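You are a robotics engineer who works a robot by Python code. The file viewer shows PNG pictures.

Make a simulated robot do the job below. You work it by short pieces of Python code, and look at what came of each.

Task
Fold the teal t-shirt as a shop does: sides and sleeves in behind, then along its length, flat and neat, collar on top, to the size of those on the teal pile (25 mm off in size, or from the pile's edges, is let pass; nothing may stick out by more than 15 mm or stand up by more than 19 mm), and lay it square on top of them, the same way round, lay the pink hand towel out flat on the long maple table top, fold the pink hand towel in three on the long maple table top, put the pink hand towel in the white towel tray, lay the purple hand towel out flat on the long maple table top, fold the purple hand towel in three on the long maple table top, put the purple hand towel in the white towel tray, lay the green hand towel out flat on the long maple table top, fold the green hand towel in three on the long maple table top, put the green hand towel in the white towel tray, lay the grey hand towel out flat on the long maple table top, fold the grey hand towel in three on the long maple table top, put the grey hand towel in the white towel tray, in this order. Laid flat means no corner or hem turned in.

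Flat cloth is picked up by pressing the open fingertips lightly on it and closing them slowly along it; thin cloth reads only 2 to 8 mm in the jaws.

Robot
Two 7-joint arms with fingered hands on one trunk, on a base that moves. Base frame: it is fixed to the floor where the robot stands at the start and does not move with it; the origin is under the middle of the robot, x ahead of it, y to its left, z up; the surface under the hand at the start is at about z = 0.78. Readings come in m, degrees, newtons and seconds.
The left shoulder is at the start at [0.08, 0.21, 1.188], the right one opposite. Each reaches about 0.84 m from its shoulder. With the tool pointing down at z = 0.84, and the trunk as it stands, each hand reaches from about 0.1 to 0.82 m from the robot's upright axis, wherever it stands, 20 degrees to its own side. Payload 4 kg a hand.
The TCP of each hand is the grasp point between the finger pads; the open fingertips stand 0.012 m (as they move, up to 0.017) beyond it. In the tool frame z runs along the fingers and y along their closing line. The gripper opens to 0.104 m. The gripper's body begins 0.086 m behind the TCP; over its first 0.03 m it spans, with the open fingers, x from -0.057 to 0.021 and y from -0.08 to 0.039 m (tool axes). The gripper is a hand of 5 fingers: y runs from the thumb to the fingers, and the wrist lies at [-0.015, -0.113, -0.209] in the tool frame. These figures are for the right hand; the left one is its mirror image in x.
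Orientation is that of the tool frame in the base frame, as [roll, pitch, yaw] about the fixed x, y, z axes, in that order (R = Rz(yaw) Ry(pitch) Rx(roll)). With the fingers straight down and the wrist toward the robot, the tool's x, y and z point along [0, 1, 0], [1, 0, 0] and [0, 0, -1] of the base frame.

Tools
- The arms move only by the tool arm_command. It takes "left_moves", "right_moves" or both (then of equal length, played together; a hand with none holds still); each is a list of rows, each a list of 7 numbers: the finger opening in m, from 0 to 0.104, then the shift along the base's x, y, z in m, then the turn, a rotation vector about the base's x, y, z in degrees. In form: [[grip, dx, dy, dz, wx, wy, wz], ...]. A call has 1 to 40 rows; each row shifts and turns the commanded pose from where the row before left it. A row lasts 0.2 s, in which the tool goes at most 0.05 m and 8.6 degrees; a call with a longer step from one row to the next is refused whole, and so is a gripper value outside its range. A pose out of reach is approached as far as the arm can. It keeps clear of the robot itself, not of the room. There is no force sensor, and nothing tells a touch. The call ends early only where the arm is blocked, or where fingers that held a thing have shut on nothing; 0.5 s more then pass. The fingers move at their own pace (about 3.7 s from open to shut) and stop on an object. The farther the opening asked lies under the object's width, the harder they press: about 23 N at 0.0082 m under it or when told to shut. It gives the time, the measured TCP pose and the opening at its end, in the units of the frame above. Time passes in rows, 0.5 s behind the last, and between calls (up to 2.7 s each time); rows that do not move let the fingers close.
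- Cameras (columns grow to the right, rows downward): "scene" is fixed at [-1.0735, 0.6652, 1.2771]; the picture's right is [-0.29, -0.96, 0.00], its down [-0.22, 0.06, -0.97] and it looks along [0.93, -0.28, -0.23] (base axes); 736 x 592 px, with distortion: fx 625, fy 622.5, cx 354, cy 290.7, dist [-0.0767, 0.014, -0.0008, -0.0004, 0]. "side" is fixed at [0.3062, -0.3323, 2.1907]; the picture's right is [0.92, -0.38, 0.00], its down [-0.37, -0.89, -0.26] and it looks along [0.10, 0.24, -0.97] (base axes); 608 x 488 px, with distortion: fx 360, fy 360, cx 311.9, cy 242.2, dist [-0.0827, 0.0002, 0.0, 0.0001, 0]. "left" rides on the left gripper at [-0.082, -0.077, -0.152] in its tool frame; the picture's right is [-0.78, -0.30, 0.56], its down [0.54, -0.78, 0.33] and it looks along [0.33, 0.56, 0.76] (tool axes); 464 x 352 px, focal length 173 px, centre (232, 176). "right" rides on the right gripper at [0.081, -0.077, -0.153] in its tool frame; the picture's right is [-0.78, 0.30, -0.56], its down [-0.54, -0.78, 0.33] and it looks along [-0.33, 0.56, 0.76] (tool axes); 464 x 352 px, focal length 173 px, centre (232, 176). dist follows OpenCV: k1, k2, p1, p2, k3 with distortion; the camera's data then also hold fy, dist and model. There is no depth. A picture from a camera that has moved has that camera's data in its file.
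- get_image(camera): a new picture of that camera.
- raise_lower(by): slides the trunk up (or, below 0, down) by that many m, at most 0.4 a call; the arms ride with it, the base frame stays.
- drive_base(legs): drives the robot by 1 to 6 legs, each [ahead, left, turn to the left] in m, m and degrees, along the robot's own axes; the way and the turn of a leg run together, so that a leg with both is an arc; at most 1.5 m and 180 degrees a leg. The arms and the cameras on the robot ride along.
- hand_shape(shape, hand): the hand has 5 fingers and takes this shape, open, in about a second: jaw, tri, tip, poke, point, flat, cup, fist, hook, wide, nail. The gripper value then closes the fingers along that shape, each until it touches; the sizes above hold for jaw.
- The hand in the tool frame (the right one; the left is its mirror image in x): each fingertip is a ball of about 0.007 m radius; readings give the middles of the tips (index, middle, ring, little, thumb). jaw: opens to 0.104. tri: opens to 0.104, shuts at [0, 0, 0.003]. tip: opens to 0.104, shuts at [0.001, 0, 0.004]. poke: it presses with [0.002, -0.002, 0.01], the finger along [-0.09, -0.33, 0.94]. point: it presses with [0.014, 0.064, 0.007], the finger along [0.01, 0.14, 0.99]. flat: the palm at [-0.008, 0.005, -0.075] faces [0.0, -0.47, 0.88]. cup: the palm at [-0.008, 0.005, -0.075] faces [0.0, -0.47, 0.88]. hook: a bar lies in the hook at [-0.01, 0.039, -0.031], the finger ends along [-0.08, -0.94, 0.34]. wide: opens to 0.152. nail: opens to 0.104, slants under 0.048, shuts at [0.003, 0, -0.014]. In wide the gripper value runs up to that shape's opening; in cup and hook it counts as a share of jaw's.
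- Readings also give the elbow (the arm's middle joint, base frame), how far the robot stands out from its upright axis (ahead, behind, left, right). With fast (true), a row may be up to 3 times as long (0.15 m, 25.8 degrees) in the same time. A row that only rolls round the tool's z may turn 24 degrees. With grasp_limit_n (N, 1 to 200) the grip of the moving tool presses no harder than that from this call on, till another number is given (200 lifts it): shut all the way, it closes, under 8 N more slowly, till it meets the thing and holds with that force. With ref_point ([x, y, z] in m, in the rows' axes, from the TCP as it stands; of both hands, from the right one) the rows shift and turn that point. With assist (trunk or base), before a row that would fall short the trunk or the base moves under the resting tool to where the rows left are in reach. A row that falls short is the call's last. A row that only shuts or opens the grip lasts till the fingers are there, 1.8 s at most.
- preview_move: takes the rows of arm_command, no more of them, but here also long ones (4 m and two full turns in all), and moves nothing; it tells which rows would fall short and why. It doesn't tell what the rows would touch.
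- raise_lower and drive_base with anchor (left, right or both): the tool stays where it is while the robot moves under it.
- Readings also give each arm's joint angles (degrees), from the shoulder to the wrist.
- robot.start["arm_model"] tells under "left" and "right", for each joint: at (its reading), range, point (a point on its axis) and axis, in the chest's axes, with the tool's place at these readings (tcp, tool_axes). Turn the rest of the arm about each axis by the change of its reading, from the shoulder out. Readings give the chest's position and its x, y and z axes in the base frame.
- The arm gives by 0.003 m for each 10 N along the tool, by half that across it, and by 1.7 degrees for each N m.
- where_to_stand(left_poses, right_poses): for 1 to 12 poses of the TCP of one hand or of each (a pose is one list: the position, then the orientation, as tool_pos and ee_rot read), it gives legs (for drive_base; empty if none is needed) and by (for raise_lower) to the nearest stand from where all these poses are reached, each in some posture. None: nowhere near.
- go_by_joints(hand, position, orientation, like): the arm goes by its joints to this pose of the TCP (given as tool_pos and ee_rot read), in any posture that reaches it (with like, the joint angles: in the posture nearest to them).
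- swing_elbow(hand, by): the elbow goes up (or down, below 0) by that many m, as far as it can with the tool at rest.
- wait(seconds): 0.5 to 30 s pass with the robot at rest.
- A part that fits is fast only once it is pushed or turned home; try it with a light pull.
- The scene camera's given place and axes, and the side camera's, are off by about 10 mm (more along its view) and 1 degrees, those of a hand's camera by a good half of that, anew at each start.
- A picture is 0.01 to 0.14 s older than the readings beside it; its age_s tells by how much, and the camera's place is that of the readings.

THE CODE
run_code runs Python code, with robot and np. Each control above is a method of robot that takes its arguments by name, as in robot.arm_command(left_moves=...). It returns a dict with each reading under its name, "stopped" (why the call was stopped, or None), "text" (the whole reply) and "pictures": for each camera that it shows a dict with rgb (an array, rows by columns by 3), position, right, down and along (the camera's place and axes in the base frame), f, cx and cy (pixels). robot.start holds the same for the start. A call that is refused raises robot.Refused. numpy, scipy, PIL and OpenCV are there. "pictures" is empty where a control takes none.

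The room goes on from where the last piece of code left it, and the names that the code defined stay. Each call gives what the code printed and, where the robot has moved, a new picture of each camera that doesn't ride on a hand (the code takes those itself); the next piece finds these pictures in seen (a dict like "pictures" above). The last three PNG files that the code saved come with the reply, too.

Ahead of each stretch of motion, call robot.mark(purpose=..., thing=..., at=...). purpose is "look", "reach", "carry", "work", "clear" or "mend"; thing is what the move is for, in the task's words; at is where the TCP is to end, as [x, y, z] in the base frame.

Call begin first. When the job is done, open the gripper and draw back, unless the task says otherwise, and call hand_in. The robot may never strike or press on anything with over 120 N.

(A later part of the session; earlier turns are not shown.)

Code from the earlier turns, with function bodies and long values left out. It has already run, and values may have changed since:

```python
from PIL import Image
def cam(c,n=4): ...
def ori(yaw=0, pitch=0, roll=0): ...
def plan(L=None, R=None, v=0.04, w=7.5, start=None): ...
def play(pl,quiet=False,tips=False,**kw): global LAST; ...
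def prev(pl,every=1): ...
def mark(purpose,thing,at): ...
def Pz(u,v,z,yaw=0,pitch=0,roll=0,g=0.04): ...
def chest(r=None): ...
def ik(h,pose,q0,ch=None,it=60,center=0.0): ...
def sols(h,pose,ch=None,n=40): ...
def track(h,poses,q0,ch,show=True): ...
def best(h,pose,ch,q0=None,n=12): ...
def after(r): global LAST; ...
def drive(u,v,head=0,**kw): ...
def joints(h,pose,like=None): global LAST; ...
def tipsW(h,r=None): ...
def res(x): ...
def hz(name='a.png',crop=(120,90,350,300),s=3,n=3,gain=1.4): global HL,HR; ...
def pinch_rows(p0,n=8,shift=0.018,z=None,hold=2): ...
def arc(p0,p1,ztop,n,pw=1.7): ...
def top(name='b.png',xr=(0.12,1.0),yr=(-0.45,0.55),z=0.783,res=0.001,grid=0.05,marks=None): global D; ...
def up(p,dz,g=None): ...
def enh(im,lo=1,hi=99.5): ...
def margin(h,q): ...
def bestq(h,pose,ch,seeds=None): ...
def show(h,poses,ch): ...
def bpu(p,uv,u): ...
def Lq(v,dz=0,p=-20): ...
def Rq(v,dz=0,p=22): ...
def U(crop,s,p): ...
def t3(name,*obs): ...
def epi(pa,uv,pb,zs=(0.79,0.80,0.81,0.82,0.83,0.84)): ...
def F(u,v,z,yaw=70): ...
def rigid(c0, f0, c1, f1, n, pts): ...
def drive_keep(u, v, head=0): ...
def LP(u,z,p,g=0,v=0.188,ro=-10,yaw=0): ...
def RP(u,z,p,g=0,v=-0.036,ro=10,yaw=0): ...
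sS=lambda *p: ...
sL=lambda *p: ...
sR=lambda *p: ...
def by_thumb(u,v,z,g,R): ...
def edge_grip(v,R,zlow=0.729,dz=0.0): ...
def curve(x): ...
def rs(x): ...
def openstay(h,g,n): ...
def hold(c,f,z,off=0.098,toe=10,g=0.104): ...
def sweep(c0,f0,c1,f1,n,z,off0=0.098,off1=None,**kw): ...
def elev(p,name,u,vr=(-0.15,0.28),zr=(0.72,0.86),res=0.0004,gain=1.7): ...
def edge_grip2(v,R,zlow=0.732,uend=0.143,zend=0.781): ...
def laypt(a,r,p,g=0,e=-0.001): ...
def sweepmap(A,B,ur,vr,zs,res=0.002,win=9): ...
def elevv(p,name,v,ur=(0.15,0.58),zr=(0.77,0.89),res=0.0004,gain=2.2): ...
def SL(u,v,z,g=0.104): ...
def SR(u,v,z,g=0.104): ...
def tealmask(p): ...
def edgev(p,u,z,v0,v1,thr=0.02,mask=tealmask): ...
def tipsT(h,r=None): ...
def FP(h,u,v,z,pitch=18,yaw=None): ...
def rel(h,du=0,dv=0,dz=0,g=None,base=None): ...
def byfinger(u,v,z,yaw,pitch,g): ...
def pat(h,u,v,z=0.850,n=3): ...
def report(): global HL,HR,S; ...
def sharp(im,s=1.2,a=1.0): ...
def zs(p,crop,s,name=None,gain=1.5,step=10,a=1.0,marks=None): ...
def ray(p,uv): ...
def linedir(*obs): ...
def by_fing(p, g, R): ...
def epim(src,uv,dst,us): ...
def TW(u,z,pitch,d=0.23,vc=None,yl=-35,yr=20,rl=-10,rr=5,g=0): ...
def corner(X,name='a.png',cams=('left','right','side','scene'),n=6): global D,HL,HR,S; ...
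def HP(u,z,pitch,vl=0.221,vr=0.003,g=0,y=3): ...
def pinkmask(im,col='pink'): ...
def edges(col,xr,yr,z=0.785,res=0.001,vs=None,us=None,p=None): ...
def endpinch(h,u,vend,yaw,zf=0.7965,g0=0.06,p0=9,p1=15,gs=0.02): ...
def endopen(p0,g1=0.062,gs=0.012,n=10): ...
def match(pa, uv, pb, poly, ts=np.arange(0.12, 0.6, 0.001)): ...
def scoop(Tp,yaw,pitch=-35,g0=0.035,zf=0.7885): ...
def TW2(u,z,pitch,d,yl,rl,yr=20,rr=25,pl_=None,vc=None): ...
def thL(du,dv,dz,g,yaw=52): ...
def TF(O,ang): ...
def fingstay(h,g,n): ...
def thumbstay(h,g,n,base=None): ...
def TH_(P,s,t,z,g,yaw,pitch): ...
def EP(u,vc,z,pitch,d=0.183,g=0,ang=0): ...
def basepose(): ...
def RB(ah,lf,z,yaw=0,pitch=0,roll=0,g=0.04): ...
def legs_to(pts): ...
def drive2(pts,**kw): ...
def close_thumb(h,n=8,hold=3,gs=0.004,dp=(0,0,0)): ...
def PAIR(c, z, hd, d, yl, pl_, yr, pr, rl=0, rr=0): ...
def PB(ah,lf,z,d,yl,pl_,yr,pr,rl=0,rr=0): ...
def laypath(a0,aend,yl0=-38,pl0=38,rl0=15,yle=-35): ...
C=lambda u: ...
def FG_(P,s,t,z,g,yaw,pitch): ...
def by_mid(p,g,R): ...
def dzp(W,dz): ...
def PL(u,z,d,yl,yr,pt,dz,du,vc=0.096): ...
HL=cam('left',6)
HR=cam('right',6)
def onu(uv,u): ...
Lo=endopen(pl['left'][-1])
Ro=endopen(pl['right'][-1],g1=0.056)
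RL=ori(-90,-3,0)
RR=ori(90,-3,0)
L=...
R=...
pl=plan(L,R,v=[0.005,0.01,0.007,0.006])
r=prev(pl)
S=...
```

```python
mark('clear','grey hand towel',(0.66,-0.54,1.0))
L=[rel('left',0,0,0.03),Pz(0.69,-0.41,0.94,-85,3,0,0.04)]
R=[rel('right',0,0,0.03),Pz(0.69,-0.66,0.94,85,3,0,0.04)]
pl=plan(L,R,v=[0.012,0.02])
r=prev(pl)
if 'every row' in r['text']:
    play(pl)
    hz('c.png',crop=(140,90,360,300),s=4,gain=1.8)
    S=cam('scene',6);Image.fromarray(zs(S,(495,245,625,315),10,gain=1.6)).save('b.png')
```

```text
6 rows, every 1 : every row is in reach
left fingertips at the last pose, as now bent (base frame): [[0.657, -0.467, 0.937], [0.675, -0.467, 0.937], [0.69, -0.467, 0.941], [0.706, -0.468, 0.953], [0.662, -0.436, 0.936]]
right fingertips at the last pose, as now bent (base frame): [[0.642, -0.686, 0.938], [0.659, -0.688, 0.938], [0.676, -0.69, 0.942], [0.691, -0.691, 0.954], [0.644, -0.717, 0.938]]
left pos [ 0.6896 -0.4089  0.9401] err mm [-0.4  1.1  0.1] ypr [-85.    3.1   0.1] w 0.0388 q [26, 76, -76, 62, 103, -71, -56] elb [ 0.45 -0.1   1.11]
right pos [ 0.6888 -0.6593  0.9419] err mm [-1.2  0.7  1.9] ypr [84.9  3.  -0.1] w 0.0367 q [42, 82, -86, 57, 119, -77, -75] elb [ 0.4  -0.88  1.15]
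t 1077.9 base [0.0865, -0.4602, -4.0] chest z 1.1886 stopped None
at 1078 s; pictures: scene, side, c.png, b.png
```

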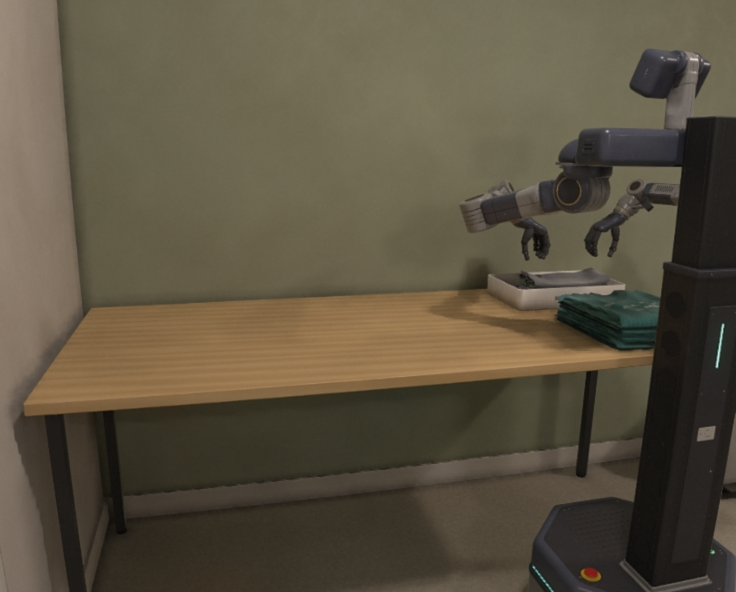

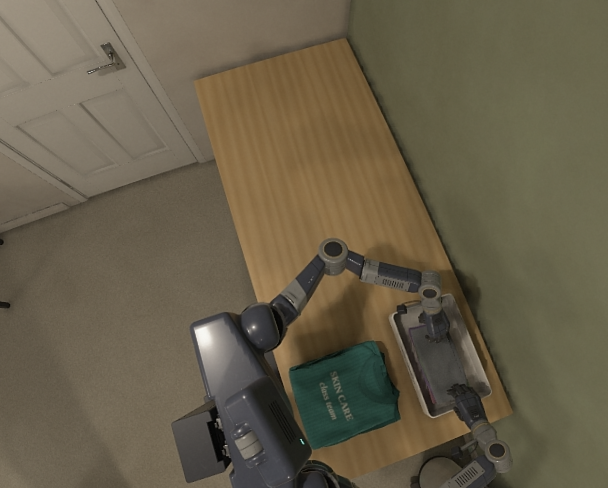

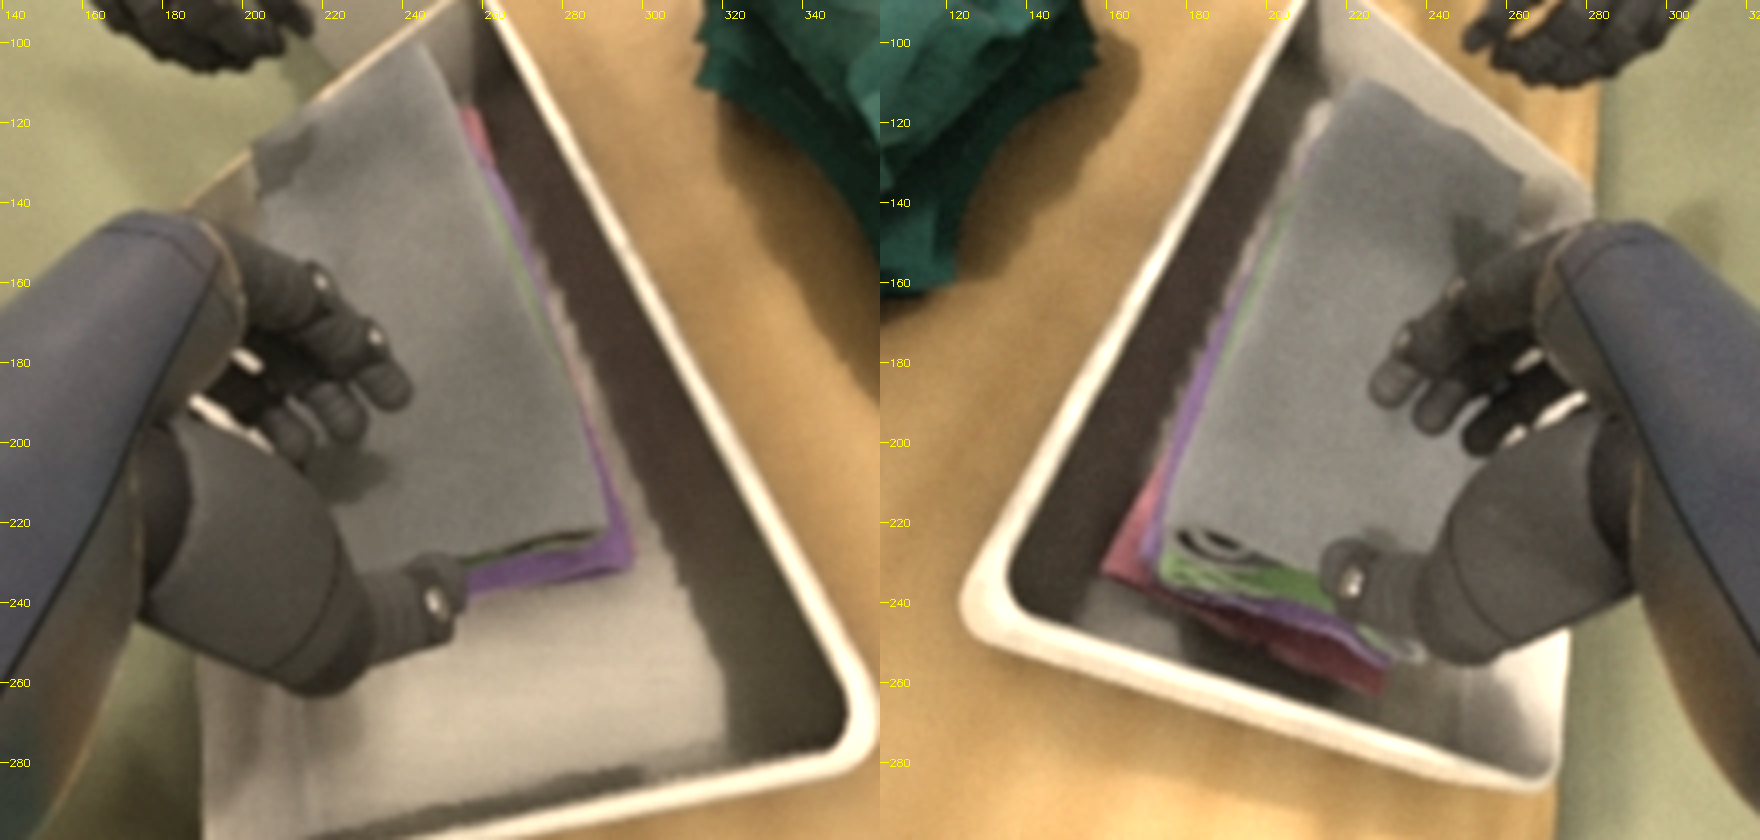

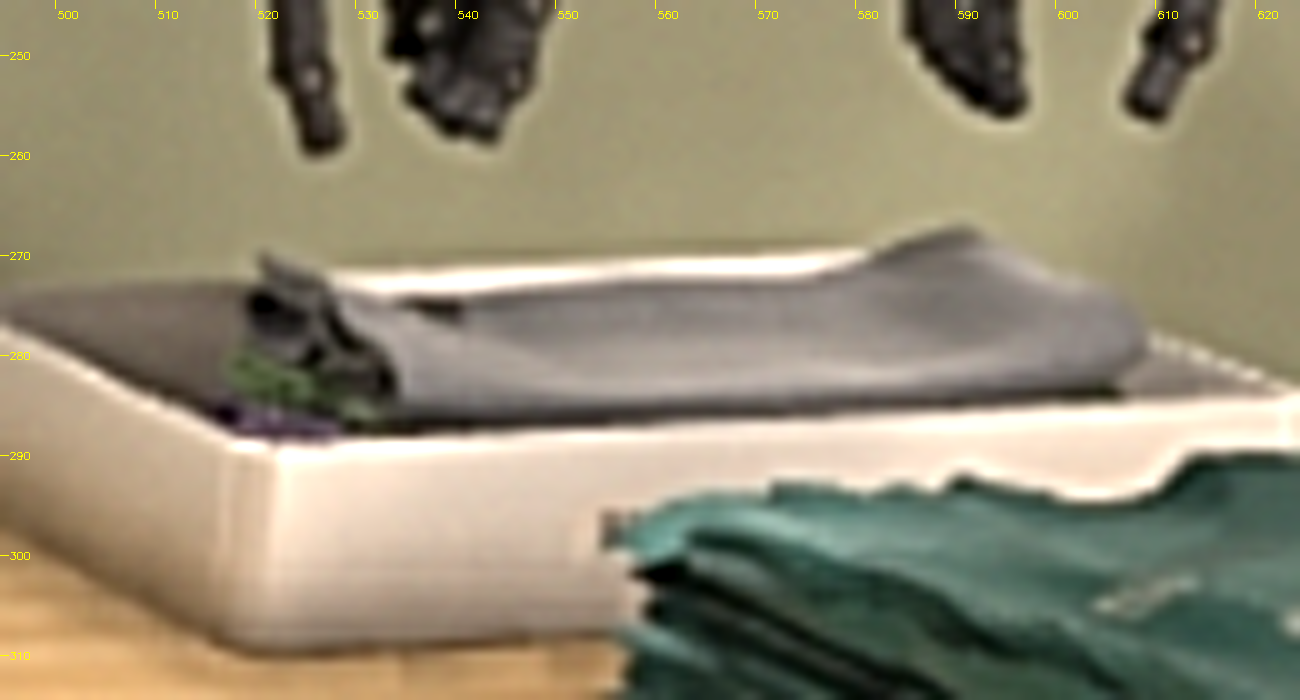

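```python
L=[Pz(0.62,-0.33,1.0,-62,10,0,0.07),Pz(0.53,-0.25,1.04,-35,15,0,0.10)]
R=[Pz(0.62,-0.69,1.0,62,10,0,0.07),Pz(0.53,-0.73,1.04,35,15,0,0.10)]
mark('clear','grey hand towel',L[-1][0])
pl=plan(L,R,v=0.024,w=6)
r=prev(pl)
if 'every row' in r['text']:
    play(pl)
    hz('c.png',crop=(0,0,464,352),s=1.9,gain=1.6)
    top('a.png',xr=(0.12,0.95),yr=(-0.85,-0.22),z=0.86,res=0.0008)
    S=cam('scene',6);Image.fromarray(zs(S,(480,250,680,365),7,gain=1.7)).save('b.png')
```

```text
12 rows, every 1 : every row is in reach
left fingertips at the last pose, as now bent (base frame): [[0.53, -0.304, 1.043], [0.541, -0.29, 1.043], [0.551, -0.277, 1.047], [0.559, -0.264, 1.059], [0.492, -0.266, 1.03]]
right fingertips at the last pose, as now bent (base frame): [[0.502, -0.743, 1.045], [0.511, -0.757, 1.045], [0.519, -0.772, 1.048], [0.525, -0.785, 1.062], [0.459, -0.775, 1.031]]
left pos [ 0.53   -0.2492  1.04  ] err mm [-0.   0.8  0. ] ypr [-34.9  14.9   0.1] w 0.0945 q [87, 74, -74, 127, 84, -60, 3] elb [0.19 0.04 1.1 ]
right pos [ 0.5288 -0.7293  1.0416] err mm [-1.2  0.7  1.6] ypr [35.  14.9  0. ] w 0.098 q [99, 91, -84, 119, 110, -45, -21] elb [ 0.13 -0.96  1.19]
t 1080.9 base [0.0865, -0.4602, -4.0] chest z 1.1877 stopped None
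at 1081 s; pictures: scene, side, c.png, a.png, b.png
```

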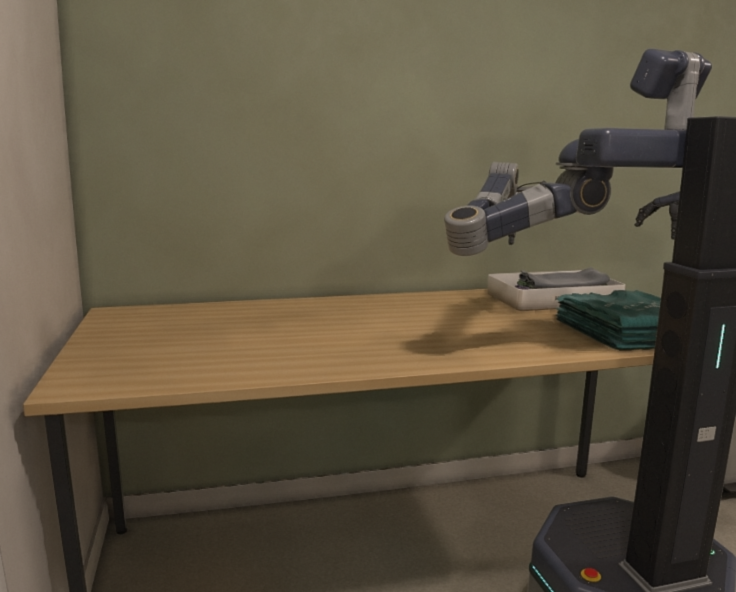

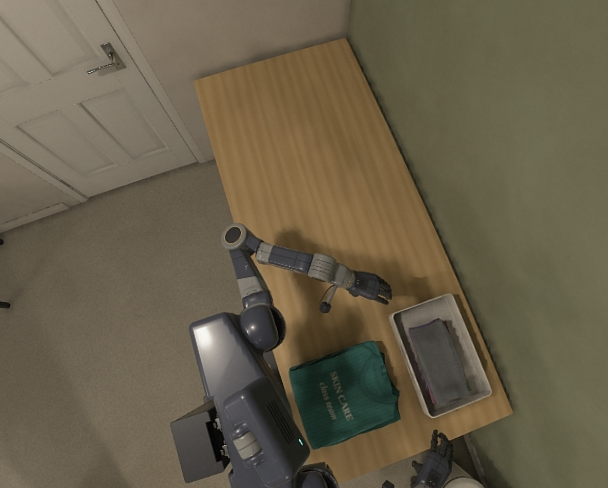

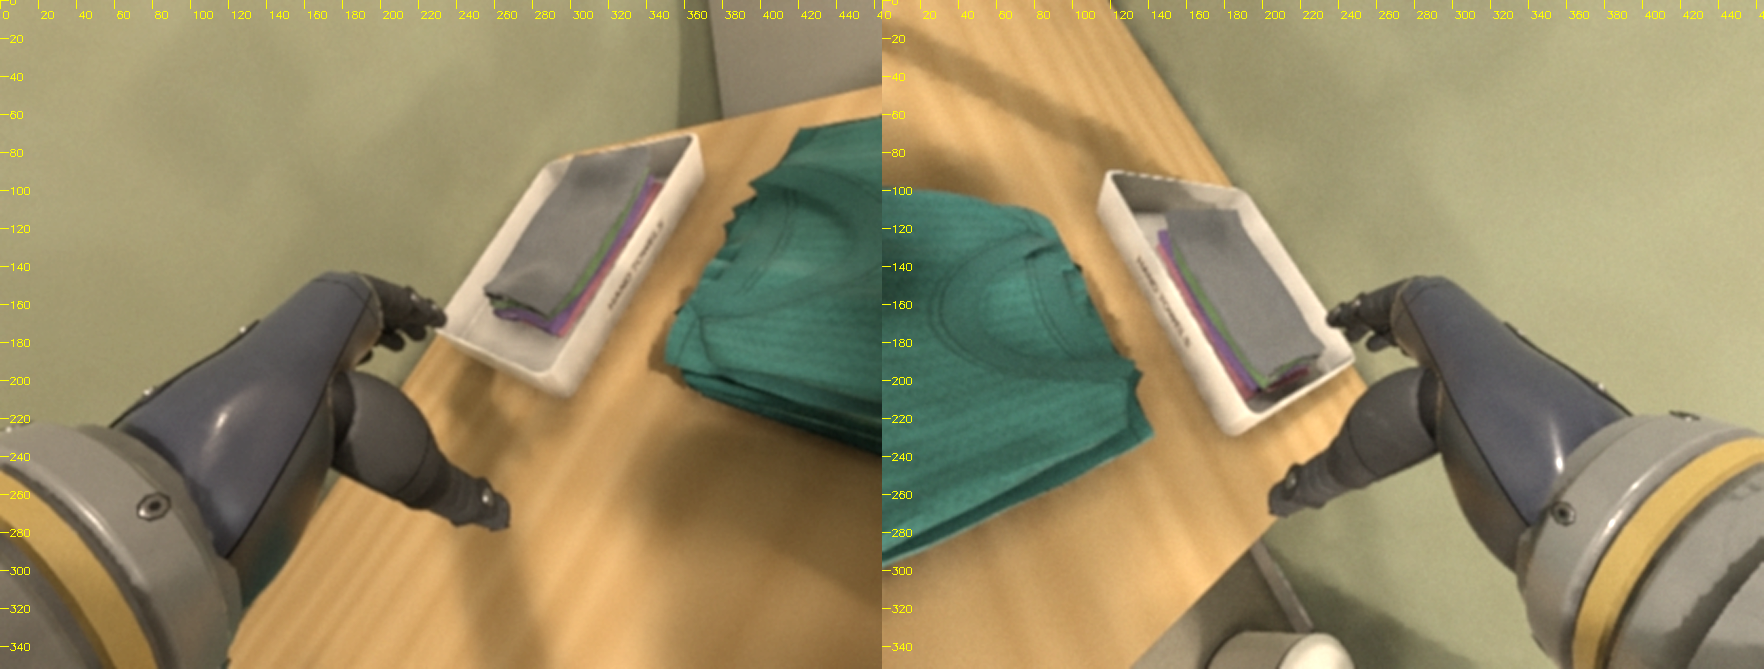

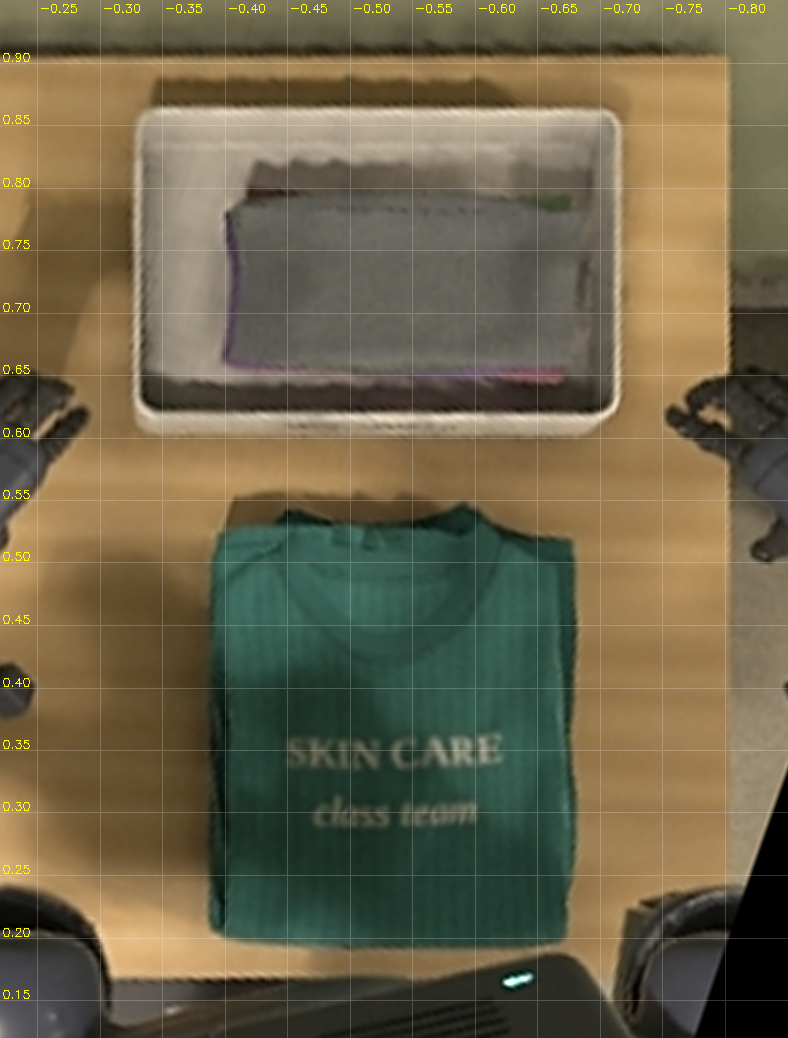

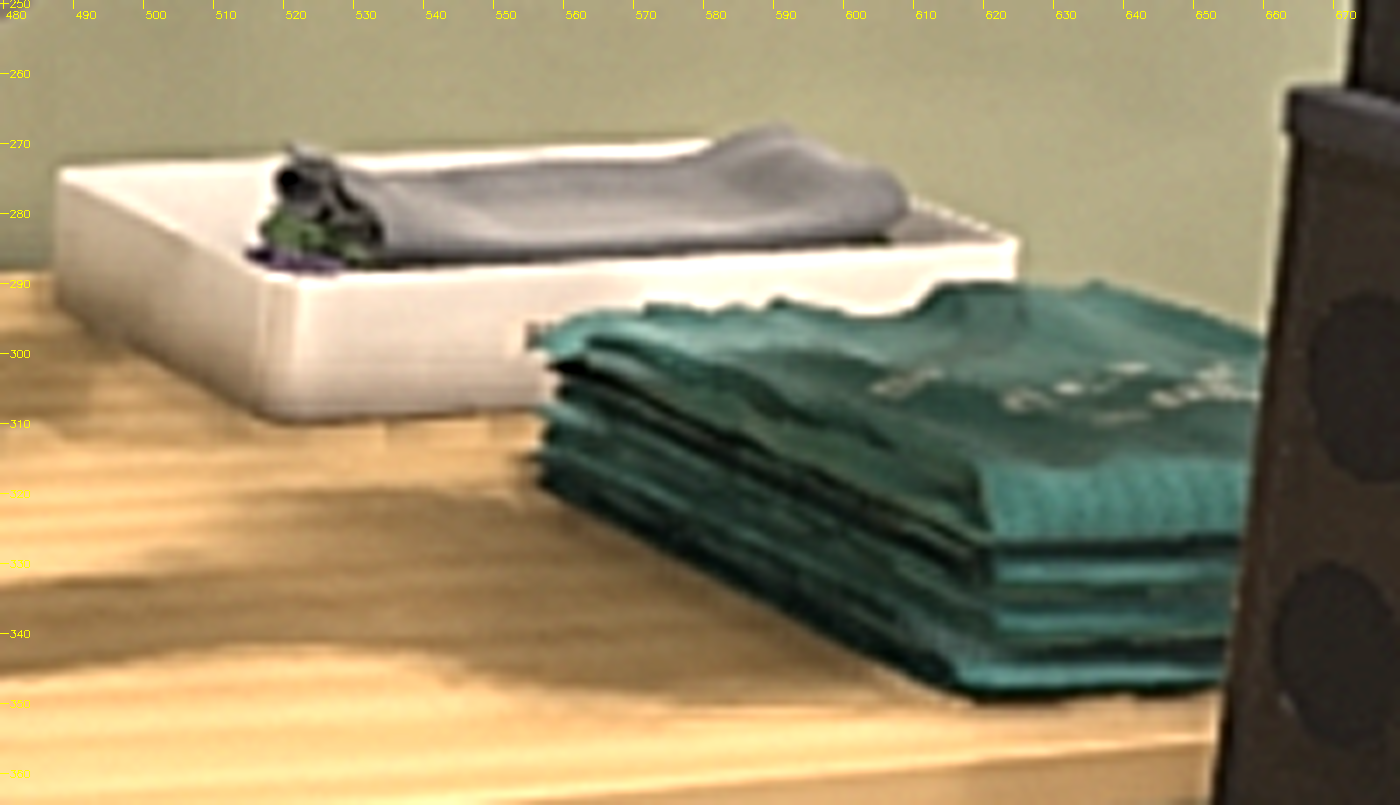

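Request:
hand_in()

```text
Handed in.
```

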